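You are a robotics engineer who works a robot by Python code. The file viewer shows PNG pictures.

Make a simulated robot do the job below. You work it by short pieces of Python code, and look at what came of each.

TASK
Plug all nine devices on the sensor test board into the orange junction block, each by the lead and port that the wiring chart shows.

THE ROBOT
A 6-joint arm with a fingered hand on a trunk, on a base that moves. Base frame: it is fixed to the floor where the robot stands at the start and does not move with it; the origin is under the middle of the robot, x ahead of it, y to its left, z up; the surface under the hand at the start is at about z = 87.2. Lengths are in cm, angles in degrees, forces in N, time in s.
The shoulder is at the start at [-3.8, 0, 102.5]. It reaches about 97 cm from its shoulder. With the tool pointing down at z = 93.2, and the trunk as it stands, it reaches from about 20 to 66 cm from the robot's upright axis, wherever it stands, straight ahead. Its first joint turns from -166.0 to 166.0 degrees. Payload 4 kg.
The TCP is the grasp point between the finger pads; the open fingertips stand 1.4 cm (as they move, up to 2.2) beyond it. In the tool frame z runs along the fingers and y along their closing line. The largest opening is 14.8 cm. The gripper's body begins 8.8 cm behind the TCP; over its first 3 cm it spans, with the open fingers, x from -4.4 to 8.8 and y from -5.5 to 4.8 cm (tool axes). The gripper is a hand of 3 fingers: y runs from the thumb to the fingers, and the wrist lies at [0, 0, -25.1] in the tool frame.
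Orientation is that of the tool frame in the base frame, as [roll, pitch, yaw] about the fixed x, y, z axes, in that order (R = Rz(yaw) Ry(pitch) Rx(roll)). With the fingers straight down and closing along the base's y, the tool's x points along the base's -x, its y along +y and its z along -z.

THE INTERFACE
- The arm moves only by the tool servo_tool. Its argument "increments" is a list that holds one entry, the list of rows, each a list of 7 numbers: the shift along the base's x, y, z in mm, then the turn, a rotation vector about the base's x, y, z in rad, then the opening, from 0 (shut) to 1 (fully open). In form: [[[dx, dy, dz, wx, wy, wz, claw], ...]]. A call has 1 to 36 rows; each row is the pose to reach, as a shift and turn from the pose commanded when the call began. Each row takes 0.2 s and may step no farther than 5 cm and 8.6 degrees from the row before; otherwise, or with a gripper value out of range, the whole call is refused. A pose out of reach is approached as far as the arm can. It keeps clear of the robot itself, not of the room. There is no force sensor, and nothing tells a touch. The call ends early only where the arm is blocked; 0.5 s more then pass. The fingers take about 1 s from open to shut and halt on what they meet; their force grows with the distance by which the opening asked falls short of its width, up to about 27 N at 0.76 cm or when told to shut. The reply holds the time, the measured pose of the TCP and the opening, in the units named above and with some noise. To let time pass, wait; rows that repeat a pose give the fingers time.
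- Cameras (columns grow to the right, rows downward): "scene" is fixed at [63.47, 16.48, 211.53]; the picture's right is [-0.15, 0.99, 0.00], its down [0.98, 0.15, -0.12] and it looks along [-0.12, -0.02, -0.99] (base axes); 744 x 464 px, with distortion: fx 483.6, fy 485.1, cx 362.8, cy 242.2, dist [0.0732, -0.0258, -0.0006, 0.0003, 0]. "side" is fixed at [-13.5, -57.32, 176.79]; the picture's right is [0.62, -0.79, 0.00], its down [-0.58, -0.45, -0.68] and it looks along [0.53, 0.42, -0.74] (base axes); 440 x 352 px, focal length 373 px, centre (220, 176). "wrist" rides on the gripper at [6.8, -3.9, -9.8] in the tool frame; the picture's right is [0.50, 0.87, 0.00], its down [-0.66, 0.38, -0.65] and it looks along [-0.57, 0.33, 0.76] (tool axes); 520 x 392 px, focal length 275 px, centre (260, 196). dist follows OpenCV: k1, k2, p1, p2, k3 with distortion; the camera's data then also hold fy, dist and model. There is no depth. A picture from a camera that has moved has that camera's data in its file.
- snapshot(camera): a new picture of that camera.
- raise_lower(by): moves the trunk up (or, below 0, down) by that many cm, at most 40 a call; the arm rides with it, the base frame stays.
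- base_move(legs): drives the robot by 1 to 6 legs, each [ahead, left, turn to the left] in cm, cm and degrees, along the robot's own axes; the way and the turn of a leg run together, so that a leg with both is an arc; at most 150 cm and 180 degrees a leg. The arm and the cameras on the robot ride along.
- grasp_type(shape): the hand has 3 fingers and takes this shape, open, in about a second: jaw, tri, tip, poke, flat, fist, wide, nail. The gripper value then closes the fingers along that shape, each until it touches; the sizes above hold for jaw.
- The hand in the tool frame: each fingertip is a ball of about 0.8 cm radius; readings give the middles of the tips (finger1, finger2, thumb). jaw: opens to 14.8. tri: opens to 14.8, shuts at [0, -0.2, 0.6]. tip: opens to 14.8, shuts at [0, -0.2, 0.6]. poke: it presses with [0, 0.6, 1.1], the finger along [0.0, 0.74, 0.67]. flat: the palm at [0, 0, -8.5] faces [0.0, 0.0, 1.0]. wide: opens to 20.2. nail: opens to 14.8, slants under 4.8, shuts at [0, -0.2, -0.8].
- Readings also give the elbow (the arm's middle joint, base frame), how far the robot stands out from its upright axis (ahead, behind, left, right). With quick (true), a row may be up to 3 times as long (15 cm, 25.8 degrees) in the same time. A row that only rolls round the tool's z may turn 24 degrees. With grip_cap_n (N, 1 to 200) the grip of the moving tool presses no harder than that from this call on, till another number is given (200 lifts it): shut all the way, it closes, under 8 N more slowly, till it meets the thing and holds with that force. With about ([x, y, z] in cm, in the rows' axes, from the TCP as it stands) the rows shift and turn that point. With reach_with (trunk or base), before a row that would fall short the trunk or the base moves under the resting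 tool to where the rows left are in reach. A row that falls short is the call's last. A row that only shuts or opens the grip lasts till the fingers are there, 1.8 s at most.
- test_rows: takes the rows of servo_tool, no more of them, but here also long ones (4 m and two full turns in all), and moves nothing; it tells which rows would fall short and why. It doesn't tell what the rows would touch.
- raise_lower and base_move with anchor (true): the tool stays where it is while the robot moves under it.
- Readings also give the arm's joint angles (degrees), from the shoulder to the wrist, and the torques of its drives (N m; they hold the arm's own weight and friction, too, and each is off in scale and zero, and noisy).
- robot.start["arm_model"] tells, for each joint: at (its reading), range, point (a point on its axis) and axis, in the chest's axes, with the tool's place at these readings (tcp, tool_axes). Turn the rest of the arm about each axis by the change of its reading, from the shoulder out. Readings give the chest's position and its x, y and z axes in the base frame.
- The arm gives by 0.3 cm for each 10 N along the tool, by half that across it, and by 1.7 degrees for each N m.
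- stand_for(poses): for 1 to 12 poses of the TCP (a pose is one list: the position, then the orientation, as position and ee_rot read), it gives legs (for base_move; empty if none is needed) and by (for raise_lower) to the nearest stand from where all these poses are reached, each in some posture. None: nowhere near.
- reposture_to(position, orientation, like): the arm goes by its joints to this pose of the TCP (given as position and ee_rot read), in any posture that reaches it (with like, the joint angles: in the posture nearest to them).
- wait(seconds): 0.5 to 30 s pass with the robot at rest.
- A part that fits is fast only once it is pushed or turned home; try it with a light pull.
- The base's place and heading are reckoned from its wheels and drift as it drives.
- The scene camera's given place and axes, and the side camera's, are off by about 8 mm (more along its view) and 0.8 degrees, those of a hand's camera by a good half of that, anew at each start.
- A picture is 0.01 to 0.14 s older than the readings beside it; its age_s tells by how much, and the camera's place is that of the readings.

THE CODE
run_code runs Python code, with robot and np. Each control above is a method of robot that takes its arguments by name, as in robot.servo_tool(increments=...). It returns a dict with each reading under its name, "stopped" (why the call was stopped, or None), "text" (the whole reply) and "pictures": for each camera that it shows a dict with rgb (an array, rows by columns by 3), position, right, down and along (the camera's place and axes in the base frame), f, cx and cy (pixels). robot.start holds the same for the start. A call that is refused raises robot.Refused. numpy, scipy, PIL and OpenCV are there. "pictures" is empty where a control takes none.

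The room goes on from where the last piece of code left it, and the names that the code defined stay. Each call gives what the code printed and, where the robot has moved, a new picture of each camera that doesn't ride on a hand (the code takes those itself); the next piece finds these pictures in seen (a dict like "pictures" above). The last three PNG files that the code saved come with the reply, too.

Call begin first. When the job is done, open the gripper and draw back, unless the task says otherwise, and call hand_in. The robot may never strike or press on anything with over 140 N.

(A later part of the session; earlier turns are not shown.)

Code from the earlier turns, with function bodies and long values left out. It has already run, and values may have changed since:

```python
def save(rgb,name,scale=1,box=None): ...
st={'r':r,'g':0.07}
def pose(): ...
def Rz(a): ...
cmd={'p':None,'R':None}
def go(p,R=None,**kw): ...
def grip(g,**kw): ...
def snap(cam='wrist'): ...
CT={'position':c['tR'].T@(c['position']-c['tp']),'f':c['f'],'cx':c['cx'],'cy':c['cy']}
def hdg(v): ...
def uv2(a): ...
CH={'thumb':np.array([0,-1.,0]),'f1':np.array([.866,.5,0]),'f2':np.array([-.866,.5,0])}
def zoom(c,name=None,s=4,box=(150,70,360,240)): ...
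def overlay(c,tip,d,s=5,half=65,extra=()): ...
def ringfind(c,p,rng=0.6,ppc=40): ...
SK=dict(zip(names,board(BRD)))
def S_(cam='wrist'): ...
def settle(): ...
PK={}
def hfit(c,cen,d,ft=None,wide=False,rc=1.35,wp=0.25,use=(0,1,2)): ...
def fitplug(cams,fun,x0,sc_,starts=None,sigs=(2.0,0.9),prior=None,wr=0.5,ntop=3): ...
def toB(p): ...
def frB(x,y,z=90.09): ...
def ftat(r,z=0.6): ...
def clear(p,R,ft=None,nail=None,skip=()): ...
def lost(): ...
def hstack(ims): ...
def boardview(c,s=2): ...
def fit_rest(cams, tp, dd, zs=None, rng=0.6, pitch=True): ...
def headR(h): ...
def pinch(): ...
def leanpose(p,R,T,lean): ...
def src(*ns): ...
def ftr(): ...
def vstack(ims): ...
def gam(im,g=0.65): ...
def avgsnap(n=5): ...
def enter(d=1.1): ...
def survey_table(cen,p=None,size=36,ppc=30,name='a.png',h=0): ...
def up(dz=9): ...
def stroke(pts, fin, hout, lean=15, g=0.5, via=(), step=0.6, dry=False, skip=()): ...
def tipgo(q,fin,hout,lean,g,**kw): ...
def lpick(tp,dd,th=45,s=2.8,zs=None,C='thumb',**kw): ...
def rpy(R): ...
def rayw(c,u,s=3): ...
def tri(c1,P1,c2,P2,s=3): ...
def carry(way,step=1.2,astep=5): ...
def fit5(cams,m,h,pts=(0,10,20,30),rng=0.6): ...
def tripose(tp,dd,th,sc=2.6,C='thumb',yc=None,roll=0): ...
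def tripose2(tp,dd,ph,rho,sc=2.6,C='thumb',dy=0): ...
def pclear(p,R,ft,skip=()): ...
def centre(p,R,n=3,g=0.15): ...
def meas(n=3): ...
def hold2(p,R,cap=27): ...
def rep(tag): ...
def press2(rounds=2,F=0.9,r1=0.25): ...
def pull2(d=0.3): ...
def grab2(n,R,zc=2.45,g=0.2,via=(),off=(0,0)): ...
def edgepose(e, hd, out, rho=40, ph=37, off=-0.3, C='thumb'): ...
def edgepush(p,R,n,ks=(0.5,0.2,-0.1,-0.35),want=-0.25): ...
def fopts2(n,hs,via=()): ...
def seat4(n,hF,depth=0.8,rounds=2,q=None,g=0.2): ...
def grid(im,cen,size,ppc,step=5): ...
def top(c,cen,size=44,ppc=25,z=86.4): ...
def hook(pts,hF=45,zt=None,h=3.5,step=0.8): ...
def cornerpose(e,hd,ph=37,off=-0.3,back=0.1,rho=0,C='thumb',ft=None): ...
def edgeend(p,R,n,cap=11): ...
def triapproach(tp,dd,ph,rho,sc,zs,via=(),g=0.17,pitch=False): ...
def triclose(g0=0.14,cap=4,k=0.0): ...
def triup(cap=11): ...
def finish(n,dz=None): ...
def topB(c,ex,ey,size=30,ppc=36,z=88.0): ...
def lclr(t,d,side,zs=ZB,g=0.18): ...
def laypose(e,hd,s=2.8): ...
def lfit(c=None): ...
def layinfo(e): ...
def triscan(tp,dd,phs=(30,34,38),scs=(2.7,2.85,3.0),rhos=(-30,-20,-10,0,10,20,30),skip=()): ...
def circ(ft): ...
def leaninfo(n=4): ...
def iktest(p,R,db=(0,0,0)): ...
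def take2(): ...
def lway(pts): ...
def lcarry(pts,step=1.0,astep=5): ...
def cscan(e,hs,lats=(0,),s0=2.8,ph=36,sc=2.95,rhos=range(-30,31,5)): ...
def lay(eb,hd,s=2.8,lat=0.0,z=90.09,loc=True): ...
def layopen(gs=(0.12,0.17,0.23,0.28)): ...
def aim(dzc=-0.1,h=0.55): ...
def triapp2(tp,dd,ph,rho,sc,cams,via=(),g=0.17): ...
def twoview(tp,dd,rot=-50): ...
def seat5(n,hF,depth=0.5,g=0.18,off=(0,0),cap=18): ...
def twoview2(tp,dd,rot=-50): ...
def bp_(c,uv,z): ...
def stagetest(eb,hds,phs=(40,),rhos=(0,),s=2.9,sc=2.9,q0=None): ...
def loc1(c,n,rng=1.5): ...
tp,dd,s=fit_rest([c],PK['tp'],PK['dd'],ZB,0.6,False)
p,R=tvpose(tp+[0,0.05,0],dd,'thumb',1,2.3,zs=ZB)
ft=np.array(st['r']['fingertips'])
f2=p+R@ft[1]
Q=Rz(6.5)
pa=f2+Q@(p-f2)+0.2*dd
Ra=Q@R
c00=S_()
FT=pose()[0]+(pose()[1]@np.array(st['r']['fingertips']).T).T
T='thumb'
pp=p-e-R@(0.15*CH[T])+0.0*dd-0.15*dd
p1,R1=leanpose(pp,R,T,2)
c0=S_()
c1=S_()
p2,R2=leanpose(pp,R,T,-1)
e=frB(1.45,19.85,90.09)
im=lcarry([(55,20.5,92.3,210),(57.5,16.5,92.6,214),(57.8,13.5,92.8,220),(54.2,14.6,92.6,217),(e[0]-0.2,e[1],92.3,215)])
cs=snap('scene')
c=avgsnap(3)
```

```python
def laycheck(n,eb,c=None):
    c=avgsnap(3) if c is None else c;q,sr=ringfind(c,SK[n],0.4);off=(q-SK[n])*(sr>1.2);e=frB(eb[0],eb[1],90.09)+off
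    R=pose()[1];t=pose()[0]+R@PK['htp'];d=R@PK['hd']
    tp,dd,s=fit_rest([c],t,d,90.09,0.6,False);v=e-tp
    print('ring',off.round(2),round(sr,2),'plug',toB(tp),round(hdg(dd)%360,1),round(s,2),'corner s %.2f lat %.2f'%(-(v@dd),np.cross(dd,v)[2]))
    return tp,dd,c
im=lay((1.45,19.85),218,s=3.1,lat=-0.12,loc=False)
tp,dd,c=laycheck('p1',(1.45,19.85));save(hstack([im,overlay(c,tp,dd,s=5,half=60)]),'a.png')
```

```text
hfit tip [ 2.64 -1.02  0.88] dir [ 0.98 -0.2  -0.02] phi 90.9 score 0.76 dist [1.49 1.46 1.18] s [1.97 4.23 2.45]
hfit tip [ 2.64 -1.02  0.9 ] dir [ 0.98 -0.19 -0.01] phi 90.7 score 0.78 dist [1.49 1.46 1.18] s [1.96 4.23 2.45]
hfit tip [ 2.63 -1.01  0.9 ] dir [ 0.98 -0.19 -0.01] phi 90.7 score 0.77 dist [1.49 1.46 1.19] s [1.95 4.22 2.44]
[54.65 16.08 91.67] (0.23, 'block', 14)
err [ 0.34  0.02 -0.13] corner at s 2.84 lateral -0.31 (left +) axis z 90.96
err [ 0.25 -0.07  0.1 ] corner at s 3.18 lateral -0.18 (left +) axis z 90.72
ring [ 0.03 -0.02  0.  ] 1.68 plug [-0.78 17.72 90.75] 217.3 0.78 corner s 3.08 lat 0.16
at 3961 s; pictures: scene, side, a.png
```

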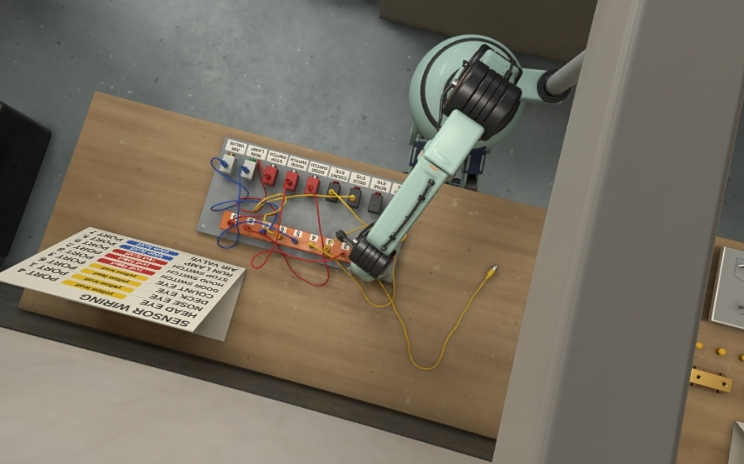

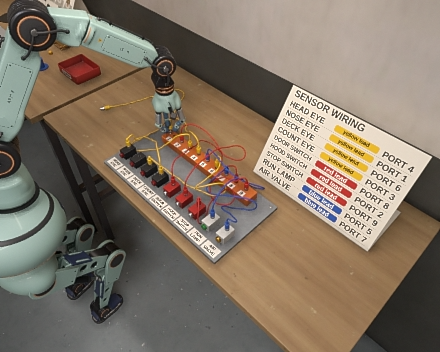

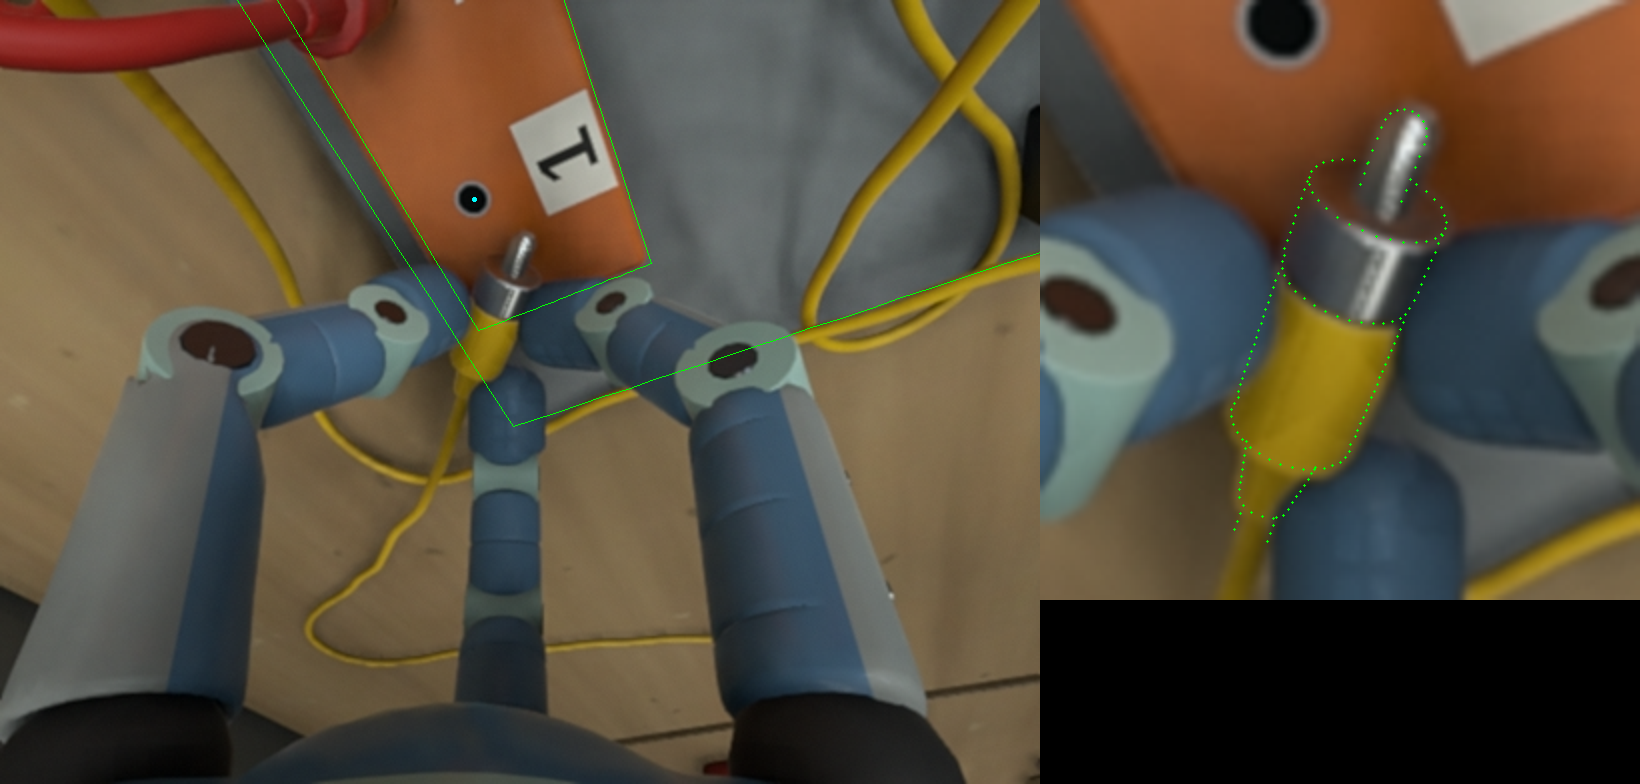

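```python
p0=cmd['p'].copy();left=np.cross([0,0,1.],uv2(218))
go(p0+[0,0,0.35],step=0.2,hold=1);go(p0+0.18*left+[0,0,0.35],step=0.1,hold=1);go(p0+0.18*left+[0,0,-0.05],step=0.15,hold=2);settle()
print(pose()[0]-cmd['p'])
tp,dd,c=laycheck('p1',(1.45,19.85));tp,dd,c=laycheck('p1',(1.45,19.85));save(hstack([boardview(c,2),overlay(c,tp,dd,s=5,half=60)]),'a.png')
```

```text
[0.18 0.03 0.23]
ring [ 0.04 -0.08  0.  ] 1.66 plug [-0.6  17.43 90.75] 217.5 0.77 corner s 3.15 lat -0.11
ring [ 0.04 -0.08  0.  ] 1.66 plug [-0.6  17.43 90.75] 217.5 0.77 corner s 3.15 lat -0.11
at 3965 s; pictures: scene, side, a.png
```

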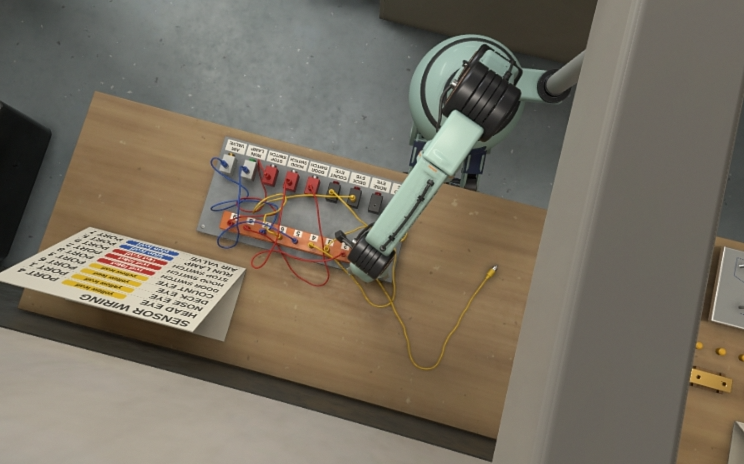

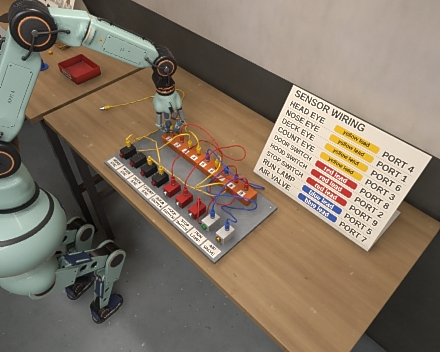

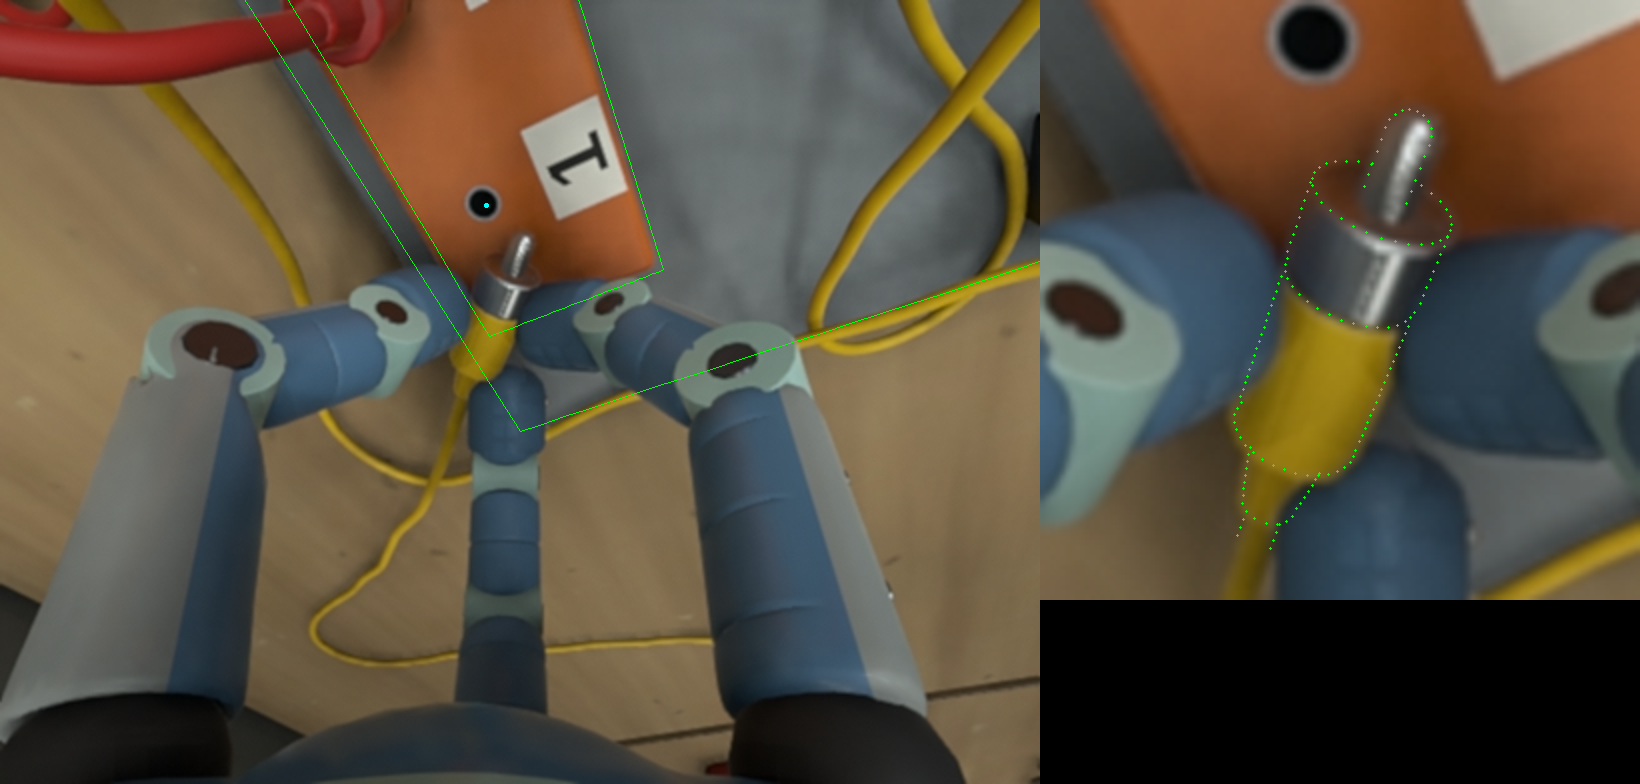

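```python
ims=[]
for g in (0.12,0.15,0.175):
    grip(g);tp,dd,c=laycheck('p1',(1.45,19.85));ims.append(overlay(c,tp,dd,s=5,half=60));print(ftr())
save(hstack(ims),'a.png')
```

```text
ring [ 0.04 -0.08  0.  ] 1.66 plug [-0.65 17.49 90.75] 217.4 0.78 corner s 3.14 lat -0.04
[1.27 1.56 1.75]
ring [ 0.01 -0.01  0.  ] 1.68 plug [-0.39 17.81 90.75] 217.4 0.71 corner s 2.75 lat -0.08
[1.36 1.63 1.78]
ring [ 0.01 -0.01  0.  ] 1.67 plug [-0.15 17.89 90.75] 219.3 0.65 corner s 2.52 lat -0.11
[1.89 1.84 2.01]
at 3967 s; pictures: scene, side, a.png
```

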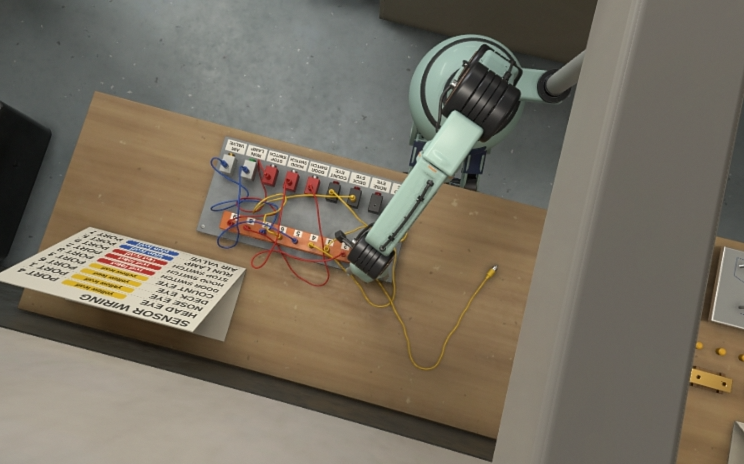

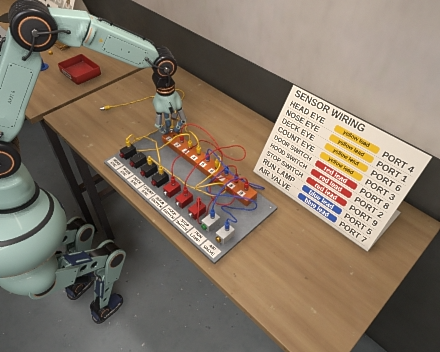

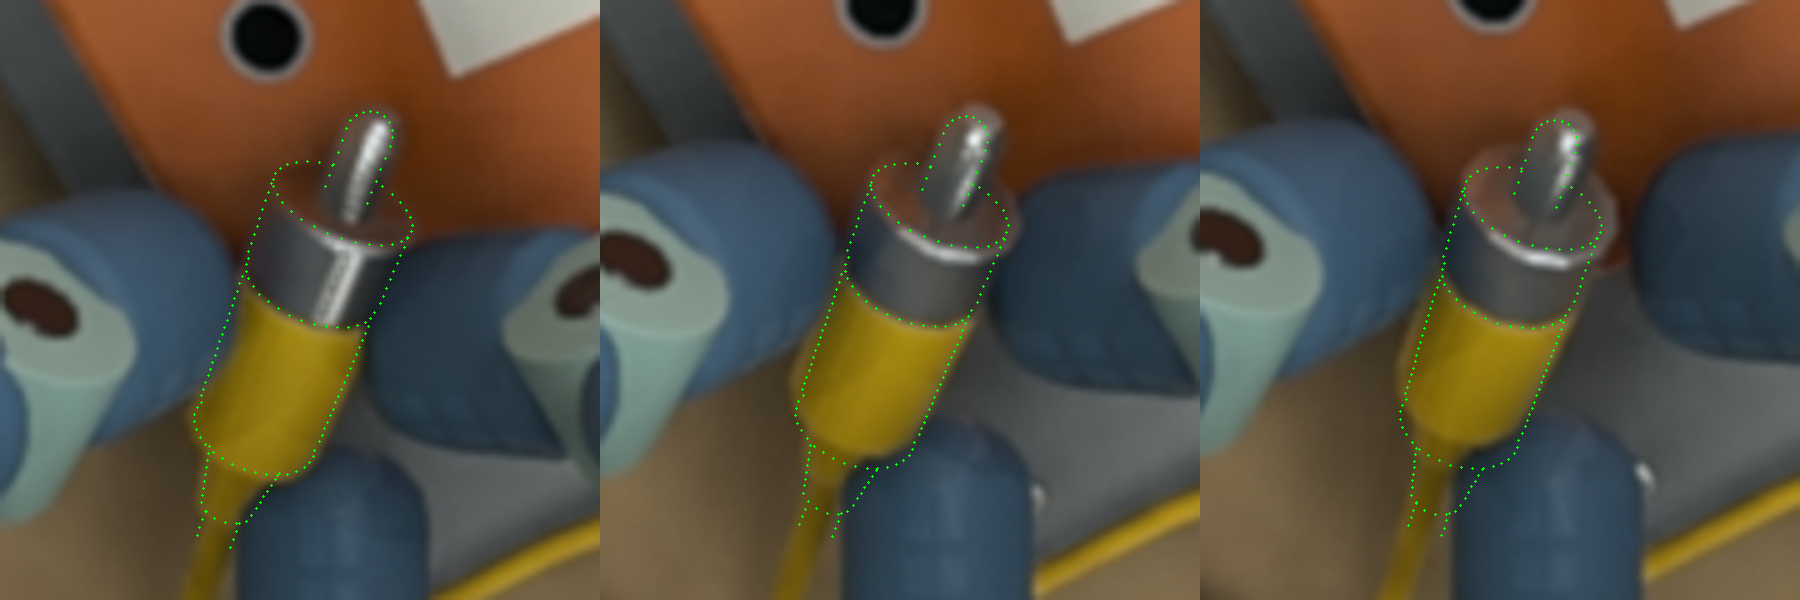

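```python
def fitcorner(cams,e,hd,s0=3.0,pts=(0,10,20,30)):
    def fun(x):
        pt=np.radians(x[3]*20);h=uv2(x[2]*20);d=h*np.cos(pt)+[0,0,np.sin(pt)];up=-h*np.sin(pt)+[0,0,np.cos(pt)];l=np.cross([0,0,1.],h)
        return e+0.65*up-x[1]*l+x[0]*d,d
    starts=[np.array([i,j,0,p/20]) for i in (-.6,-.3,0,.3) for j in (-.2,0,.2) for p in pts]
    x,s=fitplug(cams,fun,[s0,0,hd/20,0],[0.15]*4,starts,ntop=5);print('s %.2f lat %.2f hd %.1f pitch up %.1f score %.2f'%(x[0],x[1],x[2]*20,x[3]*20,s));return fun(x)
e=frB(1.45,19.85,90.09)
tp,dd=fitcorner([c],e,218)
FT=pose()[0]+(pose()[1]@np.array(st['r']['fingertips']).T).T
for f in FT:
    v=f-tp;print('s %.2f dist %.2f'%(-(v@dd),np.linalg.norm(v-(v@dd)*dd)))
save(hstack([overlay(c,tp,dd,s=6,half=60),gam(zoom(c,s=2,box=(0,0,520,392)))]),'a.png')
```

```text
s 3.08 lat -0.18 hd 219.2 pitch up 12.8 score 0.74
s 1.15 dist 1.70
s 4.16 dist 1.19
s 1.98 dist 1.58
at 3967 s; pictures: a.png
```

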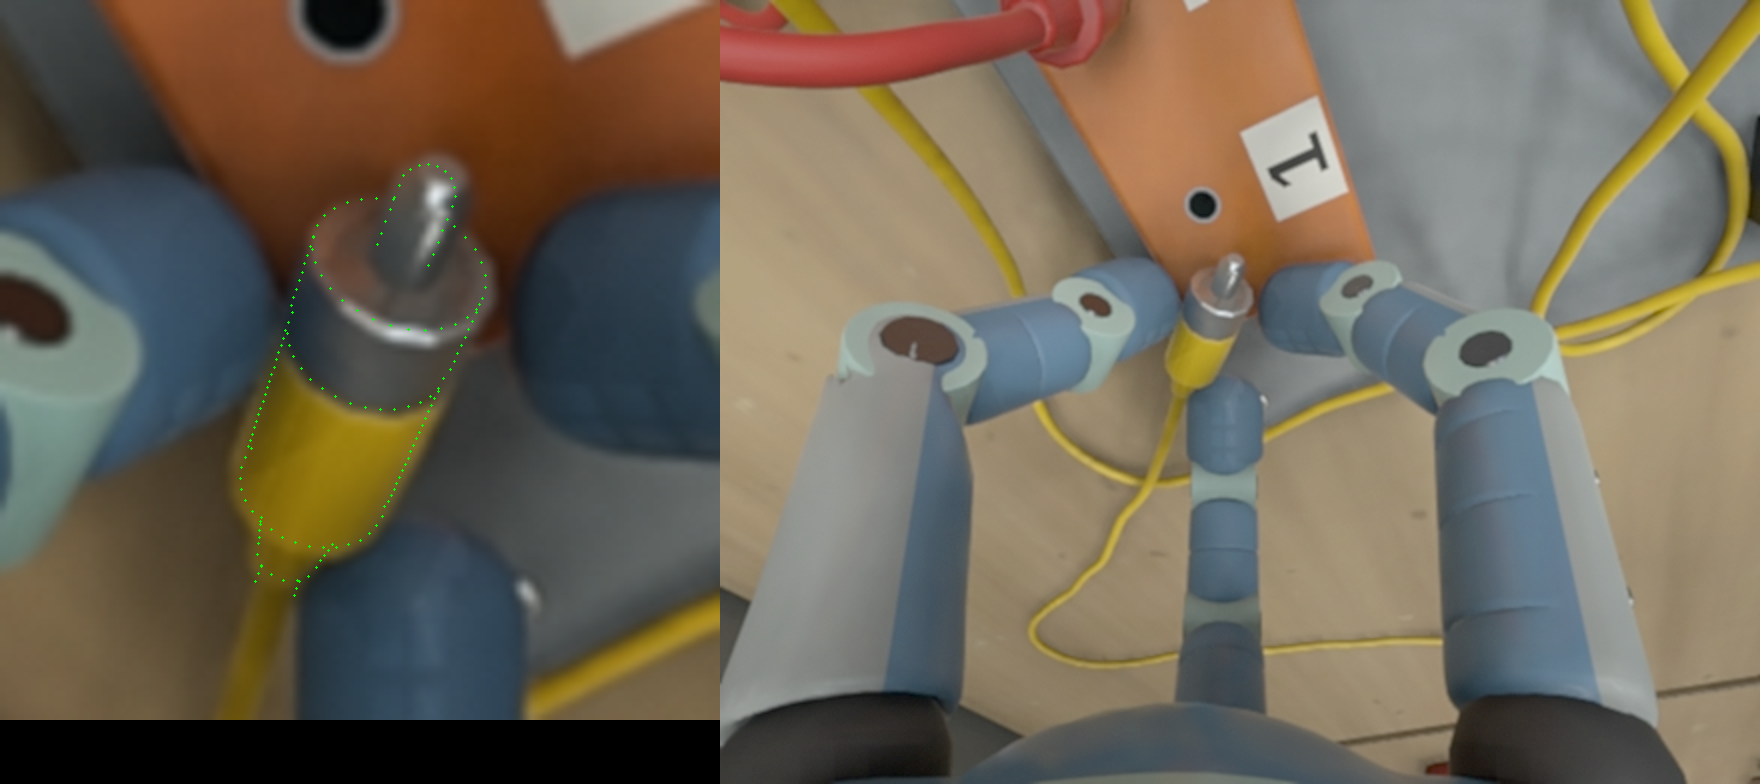

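```python
ims=[]
for g in (0.2,0.23):
    grip(g);c=avgsnap(3);t2,d2=fitcorner([c],e,218);ims.append(overlay(c,t2,d2,s=5,half=60));print(ftr(),np.linalg.norm(t2-tp))
    if np.linalg.norm(t2-tp)>0.3: break
save(hstack(ims),'a.png')
```

```text
s 3.07 lat -0.37 hd 220.4 pitch up 16.0 score 0.74
[2.   2.26 2.23] 0.31114415876160467
at 3968 s; pictures: scene, side, a.png
```

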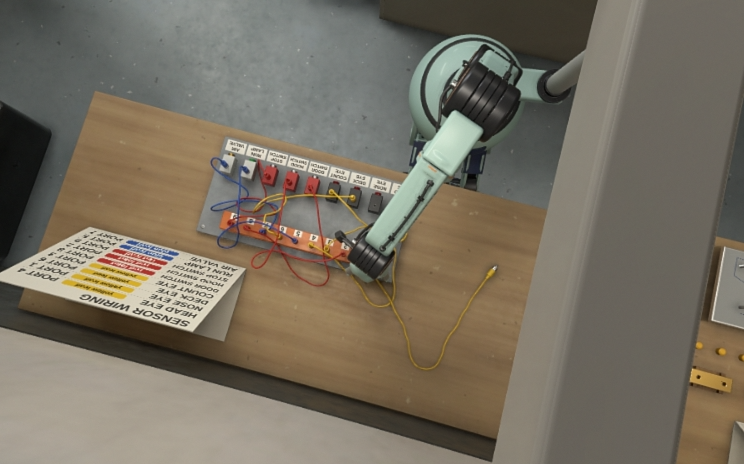

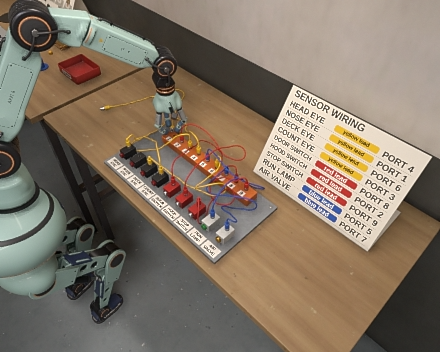

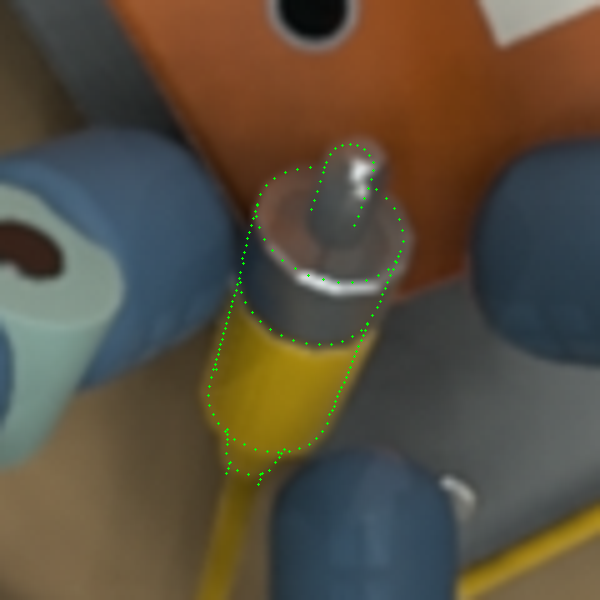

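```python
def gaps(tp,dd):
    FT=pose()[0]+(pose()[1]@np.array(st['r']['fingertips']).T).T
    return [('s %.2f d %.2f'%(-((f-tp)@dd),np.linalg.norm(f-tp-((f-tp)@dd)*dd))) for f in FT]
def lookc():
    c=avgsnap(3);q,sr=ringfind(c,SK['p1'],0.4);t2,d2=fitcorner([c],e+(q-SK['p1']),218);print((q-SK['p1']).round(2),gaps(t2,d2));return c,t2,d2
p0=cmd['p'].copy();ims=[]
for k in (0.15,0.3):
    go(p0-k*left,step=0.08,hold=2);c,t2,d2=lookc();ims.append(overlay(c,t2,d2,s=5,half=60))
save(hstack(ims),'a.png')
```

```text
s 3.18 lat -0.28 hd 219.5 pitch up 16.6 score 0.75
[ 0.08 -0.03  0.  ] ['s 1.07 d 1.96', 's 4.61 d 1.49', 's 2.08 d 1.57']
s 3.13 lat 0.34 hd 217.3 pitch up 14.9 score 0.77
[ 0.09 -0.15  0.  ] ['s 0.97 d 1.67', 's 4.64 d 1.17', 's 2.20 d 1.97']
at 3971 s; pictures: scene, side, a.png
```

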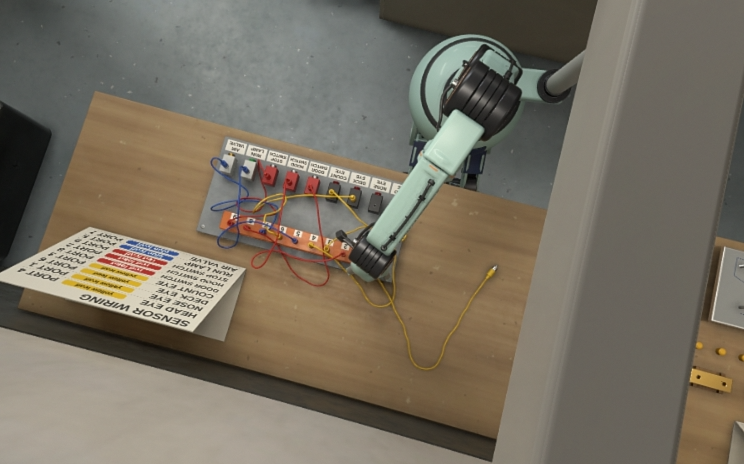

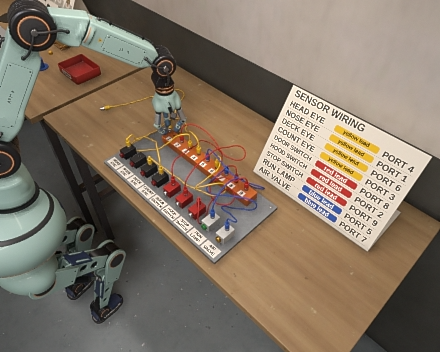

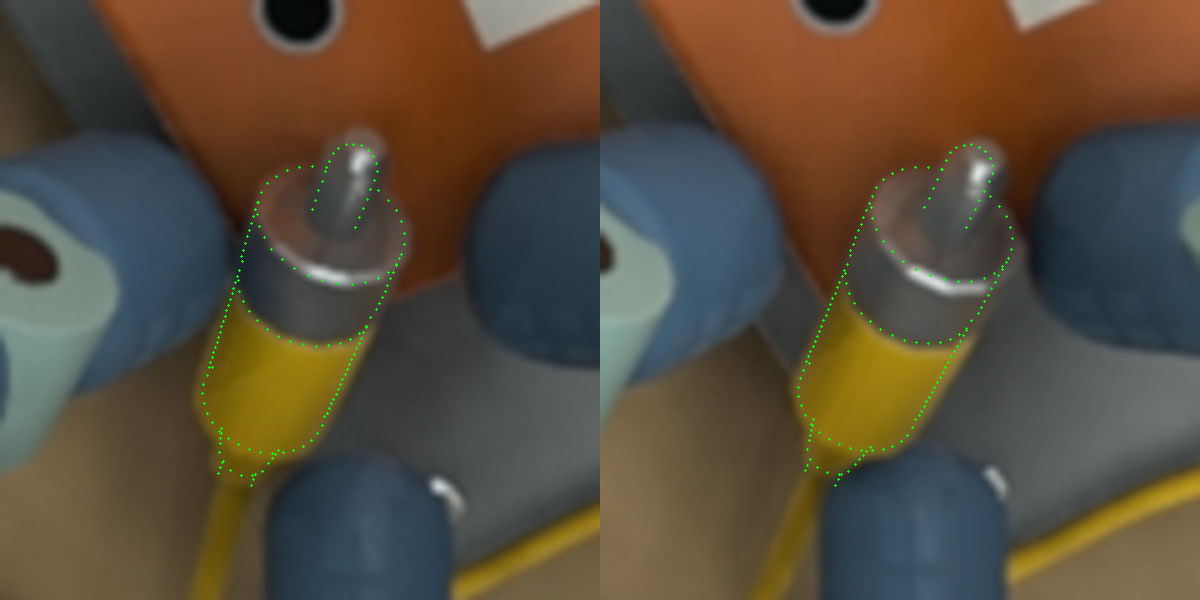

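```python
go(p0-0.22*left,step=0.08,hold=1);grip(0.16);grip(0,grip_cap_n=2);grip(0,grip_cap_n=6);c=S_();print(ftr())
R=pose()[1];im=hfit(c,R.T@(t2-2.4*d2-pose()[0]),R.T@d2,rc=1.33,wide=True,wp=0.12);print(pinch())
save(hstack([im,c['rgb']]),'a.png')
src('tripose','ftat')
for s in (3.2,3.4,3.6):
    d=uv2(217);t=e+s*d+[0,0,0.65]
    for sc in (3.0,3.15,3.3):
        print(s,sc,[(ph,clear(*tripose2(t,d,ph,0,sc),ftat(1.35))[0]) for ph in (36,42,48,54)])
```

```text
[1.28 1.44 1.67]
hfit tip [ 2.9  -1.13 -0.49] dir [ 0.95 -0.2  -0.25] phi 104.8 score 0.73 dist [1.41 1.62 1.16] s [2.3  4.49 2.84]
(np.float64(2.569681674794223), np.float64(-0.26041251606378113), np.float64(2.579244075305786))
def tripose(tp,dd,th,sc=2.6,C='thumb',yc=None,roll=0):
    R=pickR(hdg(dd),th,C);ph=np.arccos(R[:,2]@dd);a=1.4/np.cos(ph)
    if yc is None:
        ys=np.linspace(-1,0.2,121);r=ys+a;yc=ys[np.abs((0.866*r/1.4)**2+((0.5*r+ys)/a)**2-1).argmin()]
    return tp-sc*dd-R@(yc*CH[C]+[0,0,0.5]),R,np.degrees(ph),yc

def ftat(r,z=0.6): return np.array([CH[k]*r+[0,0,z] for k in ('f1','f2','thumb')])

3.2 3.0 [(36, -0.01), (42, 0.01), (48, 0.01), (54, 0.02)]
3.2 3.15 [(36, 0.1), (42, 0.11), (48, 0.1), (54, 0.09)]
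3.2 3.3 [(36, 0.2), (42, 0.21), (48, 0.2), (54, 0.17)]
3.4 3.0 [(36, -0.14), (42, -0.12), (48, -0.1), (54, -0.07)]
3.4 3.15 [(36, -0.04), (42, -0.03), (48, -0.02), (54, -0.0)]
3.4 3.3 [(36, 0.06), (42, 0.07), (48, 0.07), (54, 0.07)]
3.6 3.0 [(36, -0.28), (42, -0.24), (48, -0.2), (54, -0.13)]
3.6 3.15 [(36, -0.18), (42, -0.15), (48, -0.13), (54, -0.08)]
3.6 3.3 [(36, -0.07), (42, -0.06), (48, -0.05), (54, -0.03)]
at 3975 s; pictures: scene, side, a.png
```

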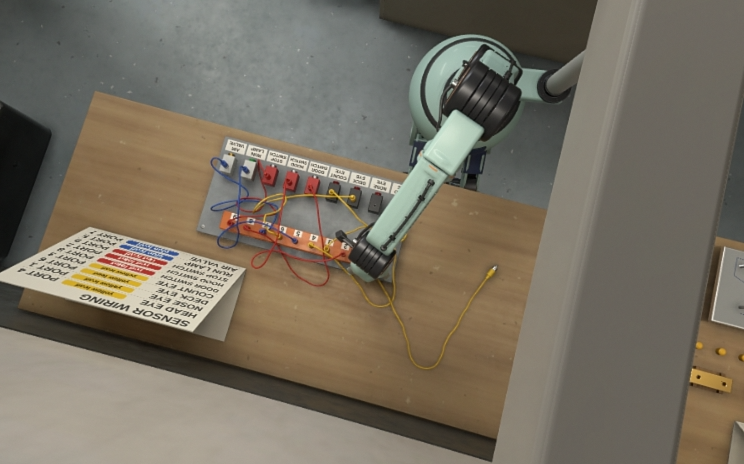

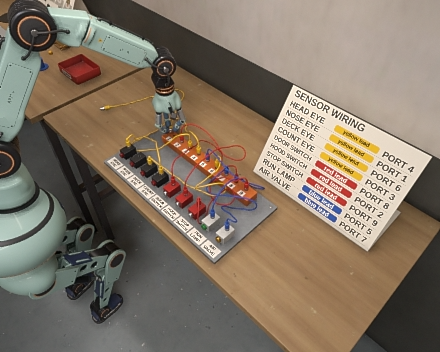

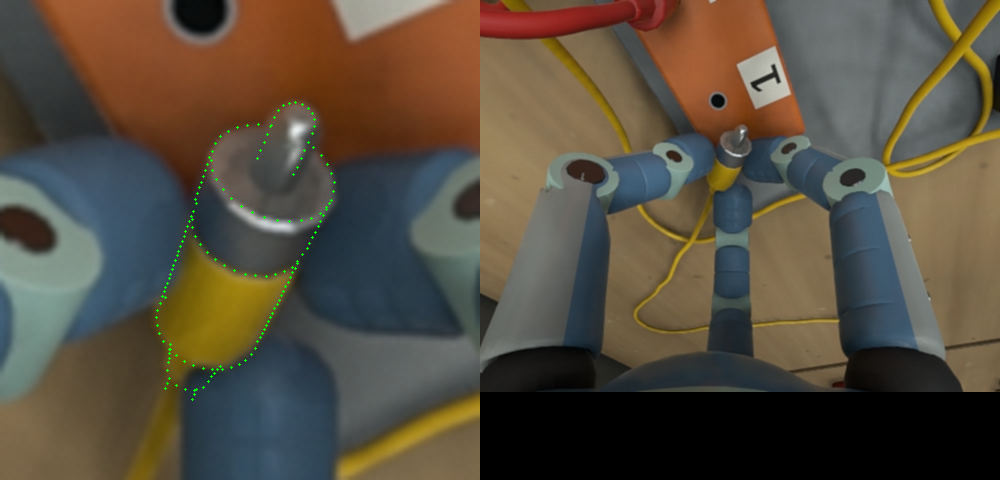

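```python
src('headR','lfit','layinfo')
go(cmd['p']+[0,0,1.6],step=0.5,hold=1);c=S_();lfit(c);print(pinch())
im=lcarry([(52.5,17,92.6,212),(50.3,16.3,92.8,210),(53,15.0,92.6,215),(e[0]-0.3,e[1]-0.1,92.2,217)])
cs=snap('scene');c=avgsnap(3);loc1(c,'p1',0.6)
save(hstack([im,top(cs,(66,28),size=40,ppc=19,z=86.5)]),'a.png');print(ftr(),pinch())
```

```text
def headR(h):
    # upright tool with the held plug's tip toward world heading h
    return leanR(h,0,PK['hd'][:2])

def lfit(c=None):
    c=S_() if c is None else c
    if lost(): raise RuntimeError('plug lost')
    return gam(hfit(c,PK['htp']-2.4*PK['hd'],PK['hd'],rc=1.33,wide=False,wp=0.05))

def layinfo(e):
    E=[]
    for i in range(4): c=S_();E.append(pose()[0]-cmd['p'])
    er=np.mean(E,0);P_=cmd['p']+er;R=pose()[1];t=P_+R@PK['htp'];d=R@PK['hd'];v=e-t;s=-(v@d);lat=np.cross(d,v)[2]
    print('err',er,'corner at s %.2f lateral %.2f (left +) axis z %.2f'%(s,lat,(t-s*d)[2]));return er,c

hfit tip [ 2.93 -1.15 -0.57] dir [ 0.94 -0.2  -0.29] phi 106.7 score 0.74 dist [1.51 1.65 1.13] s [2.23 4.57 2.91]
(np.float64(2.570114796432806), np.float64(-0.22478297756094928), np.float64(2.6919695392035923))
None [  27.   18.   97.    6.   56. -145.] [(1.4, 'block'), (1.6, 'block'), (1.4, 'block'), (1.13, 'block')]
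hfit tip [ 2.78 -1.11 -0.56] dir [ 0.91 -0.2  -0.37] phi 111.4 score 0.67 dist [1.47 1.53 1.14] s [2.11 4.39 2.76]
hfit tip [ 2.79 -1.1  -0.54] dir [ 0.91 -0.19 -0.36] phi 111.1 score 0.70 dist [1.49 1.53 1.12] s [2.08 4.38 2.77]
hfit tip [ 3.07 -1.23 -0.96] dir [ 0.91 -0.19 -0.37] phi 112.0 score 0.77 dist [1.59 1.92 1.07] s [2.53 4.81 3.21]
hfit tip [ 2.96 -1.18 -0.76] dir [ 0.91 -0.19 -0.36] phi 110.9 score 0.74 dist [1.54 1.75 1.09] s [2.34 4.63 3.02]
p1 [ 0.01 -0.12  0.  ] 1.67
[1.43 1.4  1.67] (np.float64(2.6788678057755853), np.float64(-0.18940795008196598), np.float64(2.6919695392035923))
at 3980 s; pictures: scene, side, a.png
```

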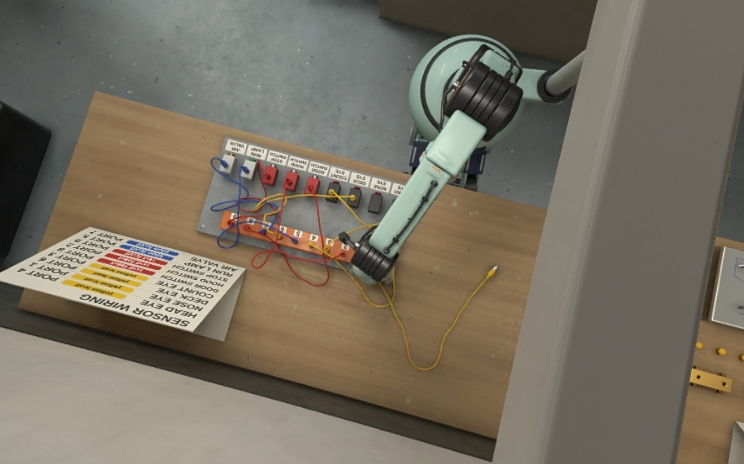

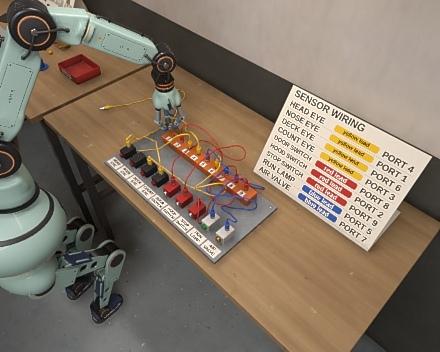

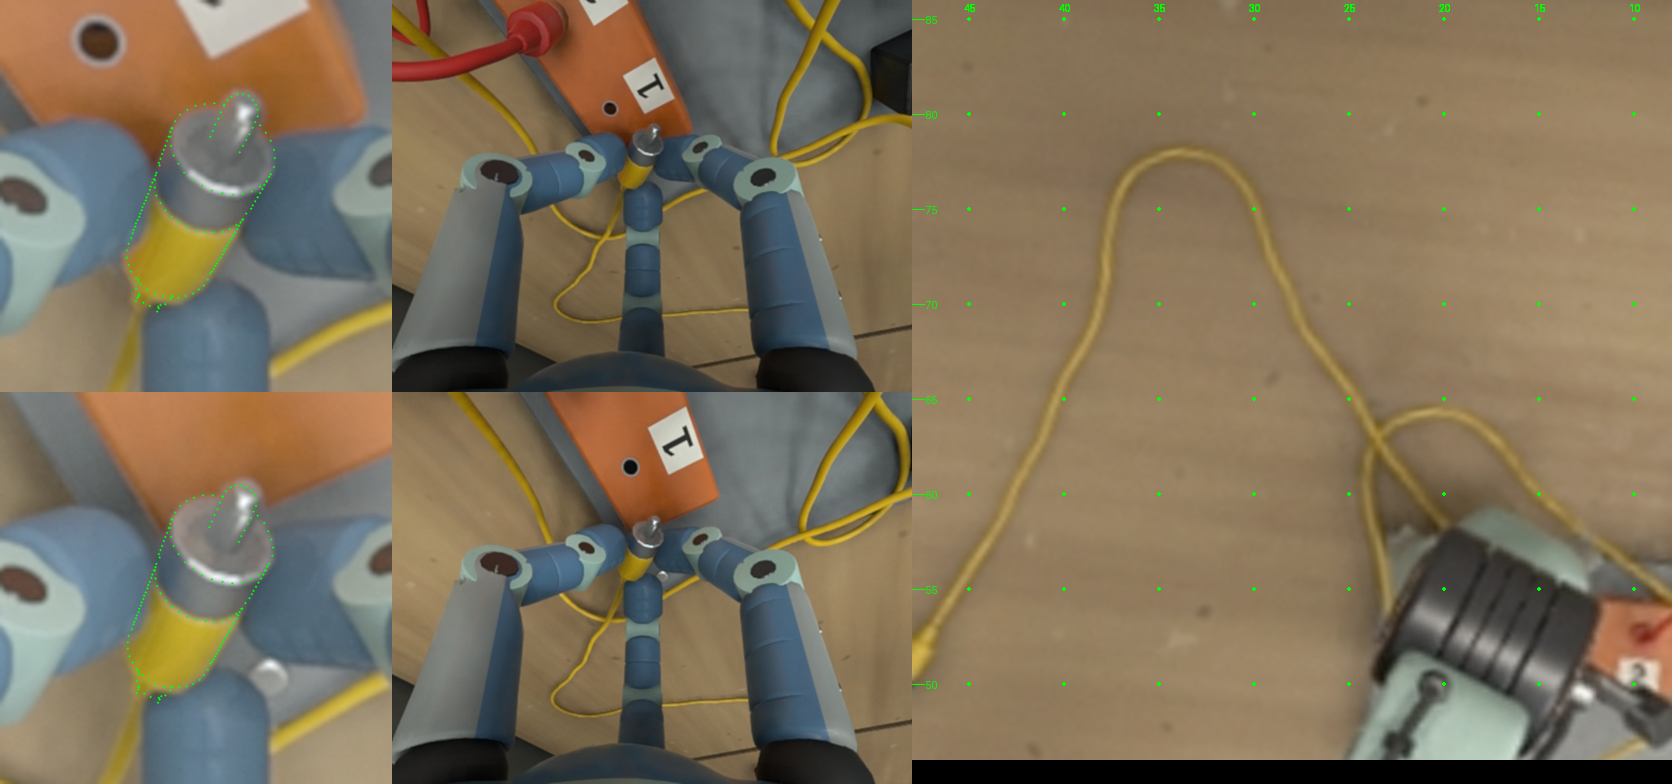

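```python
ts=[];ds=[]
for i in range(3): lfit();ts.append(PK['htp']);ds.append(PK['hd'])
t=np.mean(ts,0);d=np.mean(ds,0);d/=np.linalg.norm(d)
m=t-2.6*d;v=m-CT['position'];t=t+v*(0.6-m[2])/v[2]*0.7;PK.update(htp=t,hd=d);print(t,d)
R=headR(217);rim=R@(t-3.6*d)   # axis point at the body's rear
tgt=e+0.35*uv2(217)+[0,0,0.62]
p=tgt-rim-[0.25,0,0];print(p,clear(p,R))
go(p+0.8*uv2(217)+[0,0,0.6],R,step=0.4,hold=1);go(p+[0,0,0.4],R,step=0.2,hold=1);go(p+[0,0,-0.1],R,step=0.15,hold=2);print(pose()[0]-cmd['p'])
ims=[]
def lookc(s0=3.6):
    c=avgsnap(3);q,sr=ringfind(c,SK['p1'],0.4);t2,d2=fitcorner([c],e+(q-SK['p1']),218,s0);print((q-SK['p1']).round(2),gaps(t2,d2));return c,t2,d2
c,t2,d2=lookc(4.0);ims.append(overlay(c,t2,d2,s=5,half=60))
for g in (0.15,0.175):
    grip(g);c,t2,d2=lookc(4.0);ims.append(overlay(c,t2,d2,s=5,half=60))
save(hstack(ims),'a.png')
```

```text
hfit tip [ 2.95 -1.18 -0.75] dir [ 0.91 -0.19 -0.36] phi 110.9 score 0.74 dist [1.54 1.74 1.09] s [2.33 4.63 3.01]
hfit tip [ 2.96 -1.18 -0.76] dir [ 0.91 -0.19 -0.36] phi 110.9 score 0.73 dist [1.55 1.75 1.09] s [2.34 4.63 3.02]
hfit tip [ 2.95 -1.18 -0.74] dir [ 0.91 -0.19 -0.36] phi 110.8 score 0.73 dist [1.54 1.73 1.09] s [2.32 4.62 3.  ]
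[ 2.77 -1.09 -0.45] [ 0.91 -0.19 -0.36]
[53.95 15.92 91.54] (0.19, 'block', 14)
[0.48 0.01 0.21]
s 4.42 lat 0.11 hd 216.6 pitch up 20.3 score 0.78
[0.04 0.06 0.  ] ['s 2.46 d 1.20', 's 4.69 d 0.87', 's 3.17 d 1.44']
s 4.34 lat 0.12 hd 216.8 pitch up 19.9 score 0.78
[0.04 0.06 0.  ] ['s 2.43 d 1.26', 's 4.68 d 1.06', 's 2.98 d 1.63']
s 4.14 lat 0.03 hd 215.1 pitch up 9.2 score 0.72
[0.04 0.06 0.  ] ['s 1.99 d 1.42', 's 4.82 d 1.00', 's 2.90 d 1.49']
at 3986 s; pictures: scene, side, a.png
```

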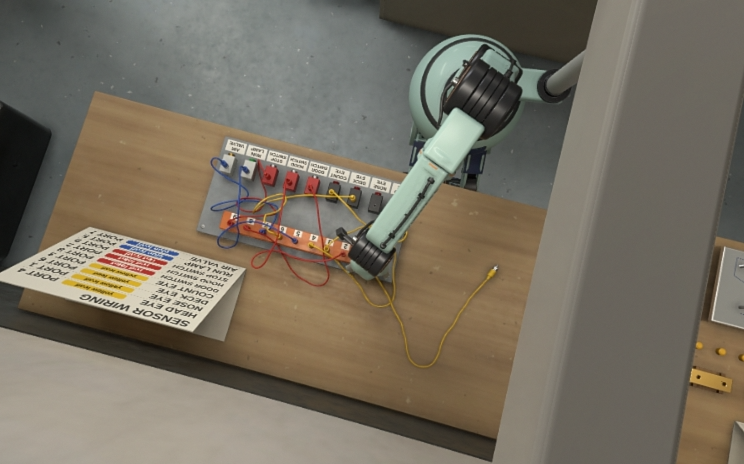

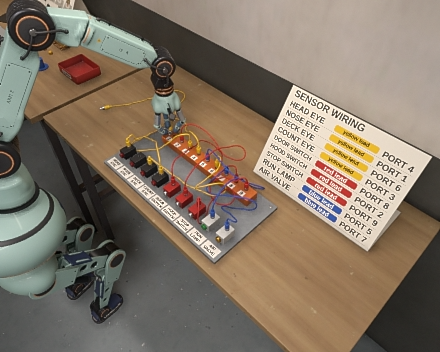

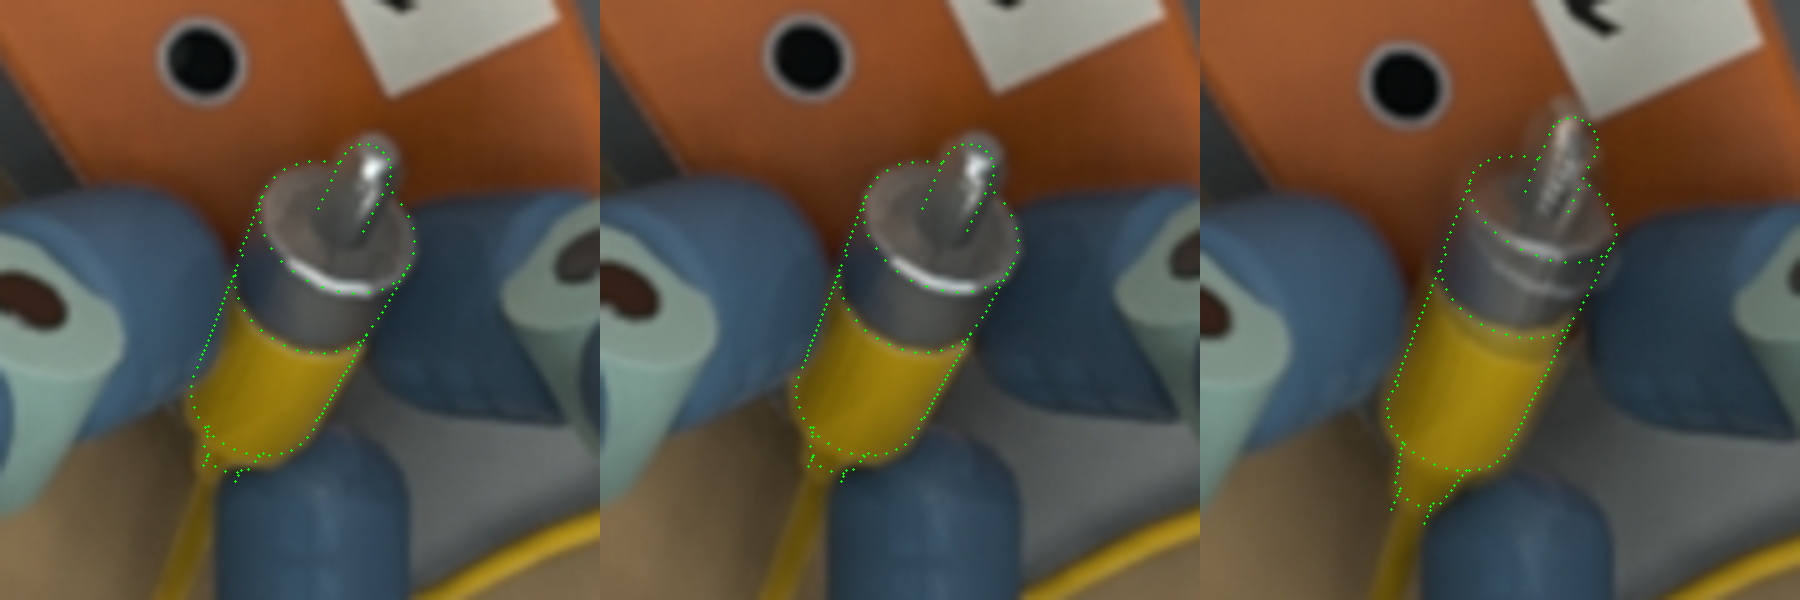

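```python
ims=[]
for g in (0.175,0.21):
    grip(g);c,t2,d2=lookc(4.0);ims.append(overlay(c,t2,d2,s=5,half=60))
save(hstack(ims+[c['rgb']]),'a.png')
```

```text
s 4.18 lat 0.02 hd 217.0 pitch up 10.1 score 0.79
[0.05 0.06 0.  ] ['s 1.95 d 1.54', 's 4.69 d 1.13', 's 2.80 d 1.52']
s 4.11 lat 0.21 hd 216.1 pitch up 6.6 score 0.80
[0.04 0.05 0.  ] ['s 1.63 d 1.67', 's 5.05 d 1.15', 's 2.73 d 1.94']
at 3988 s; pictures: scene, side, a.png
```

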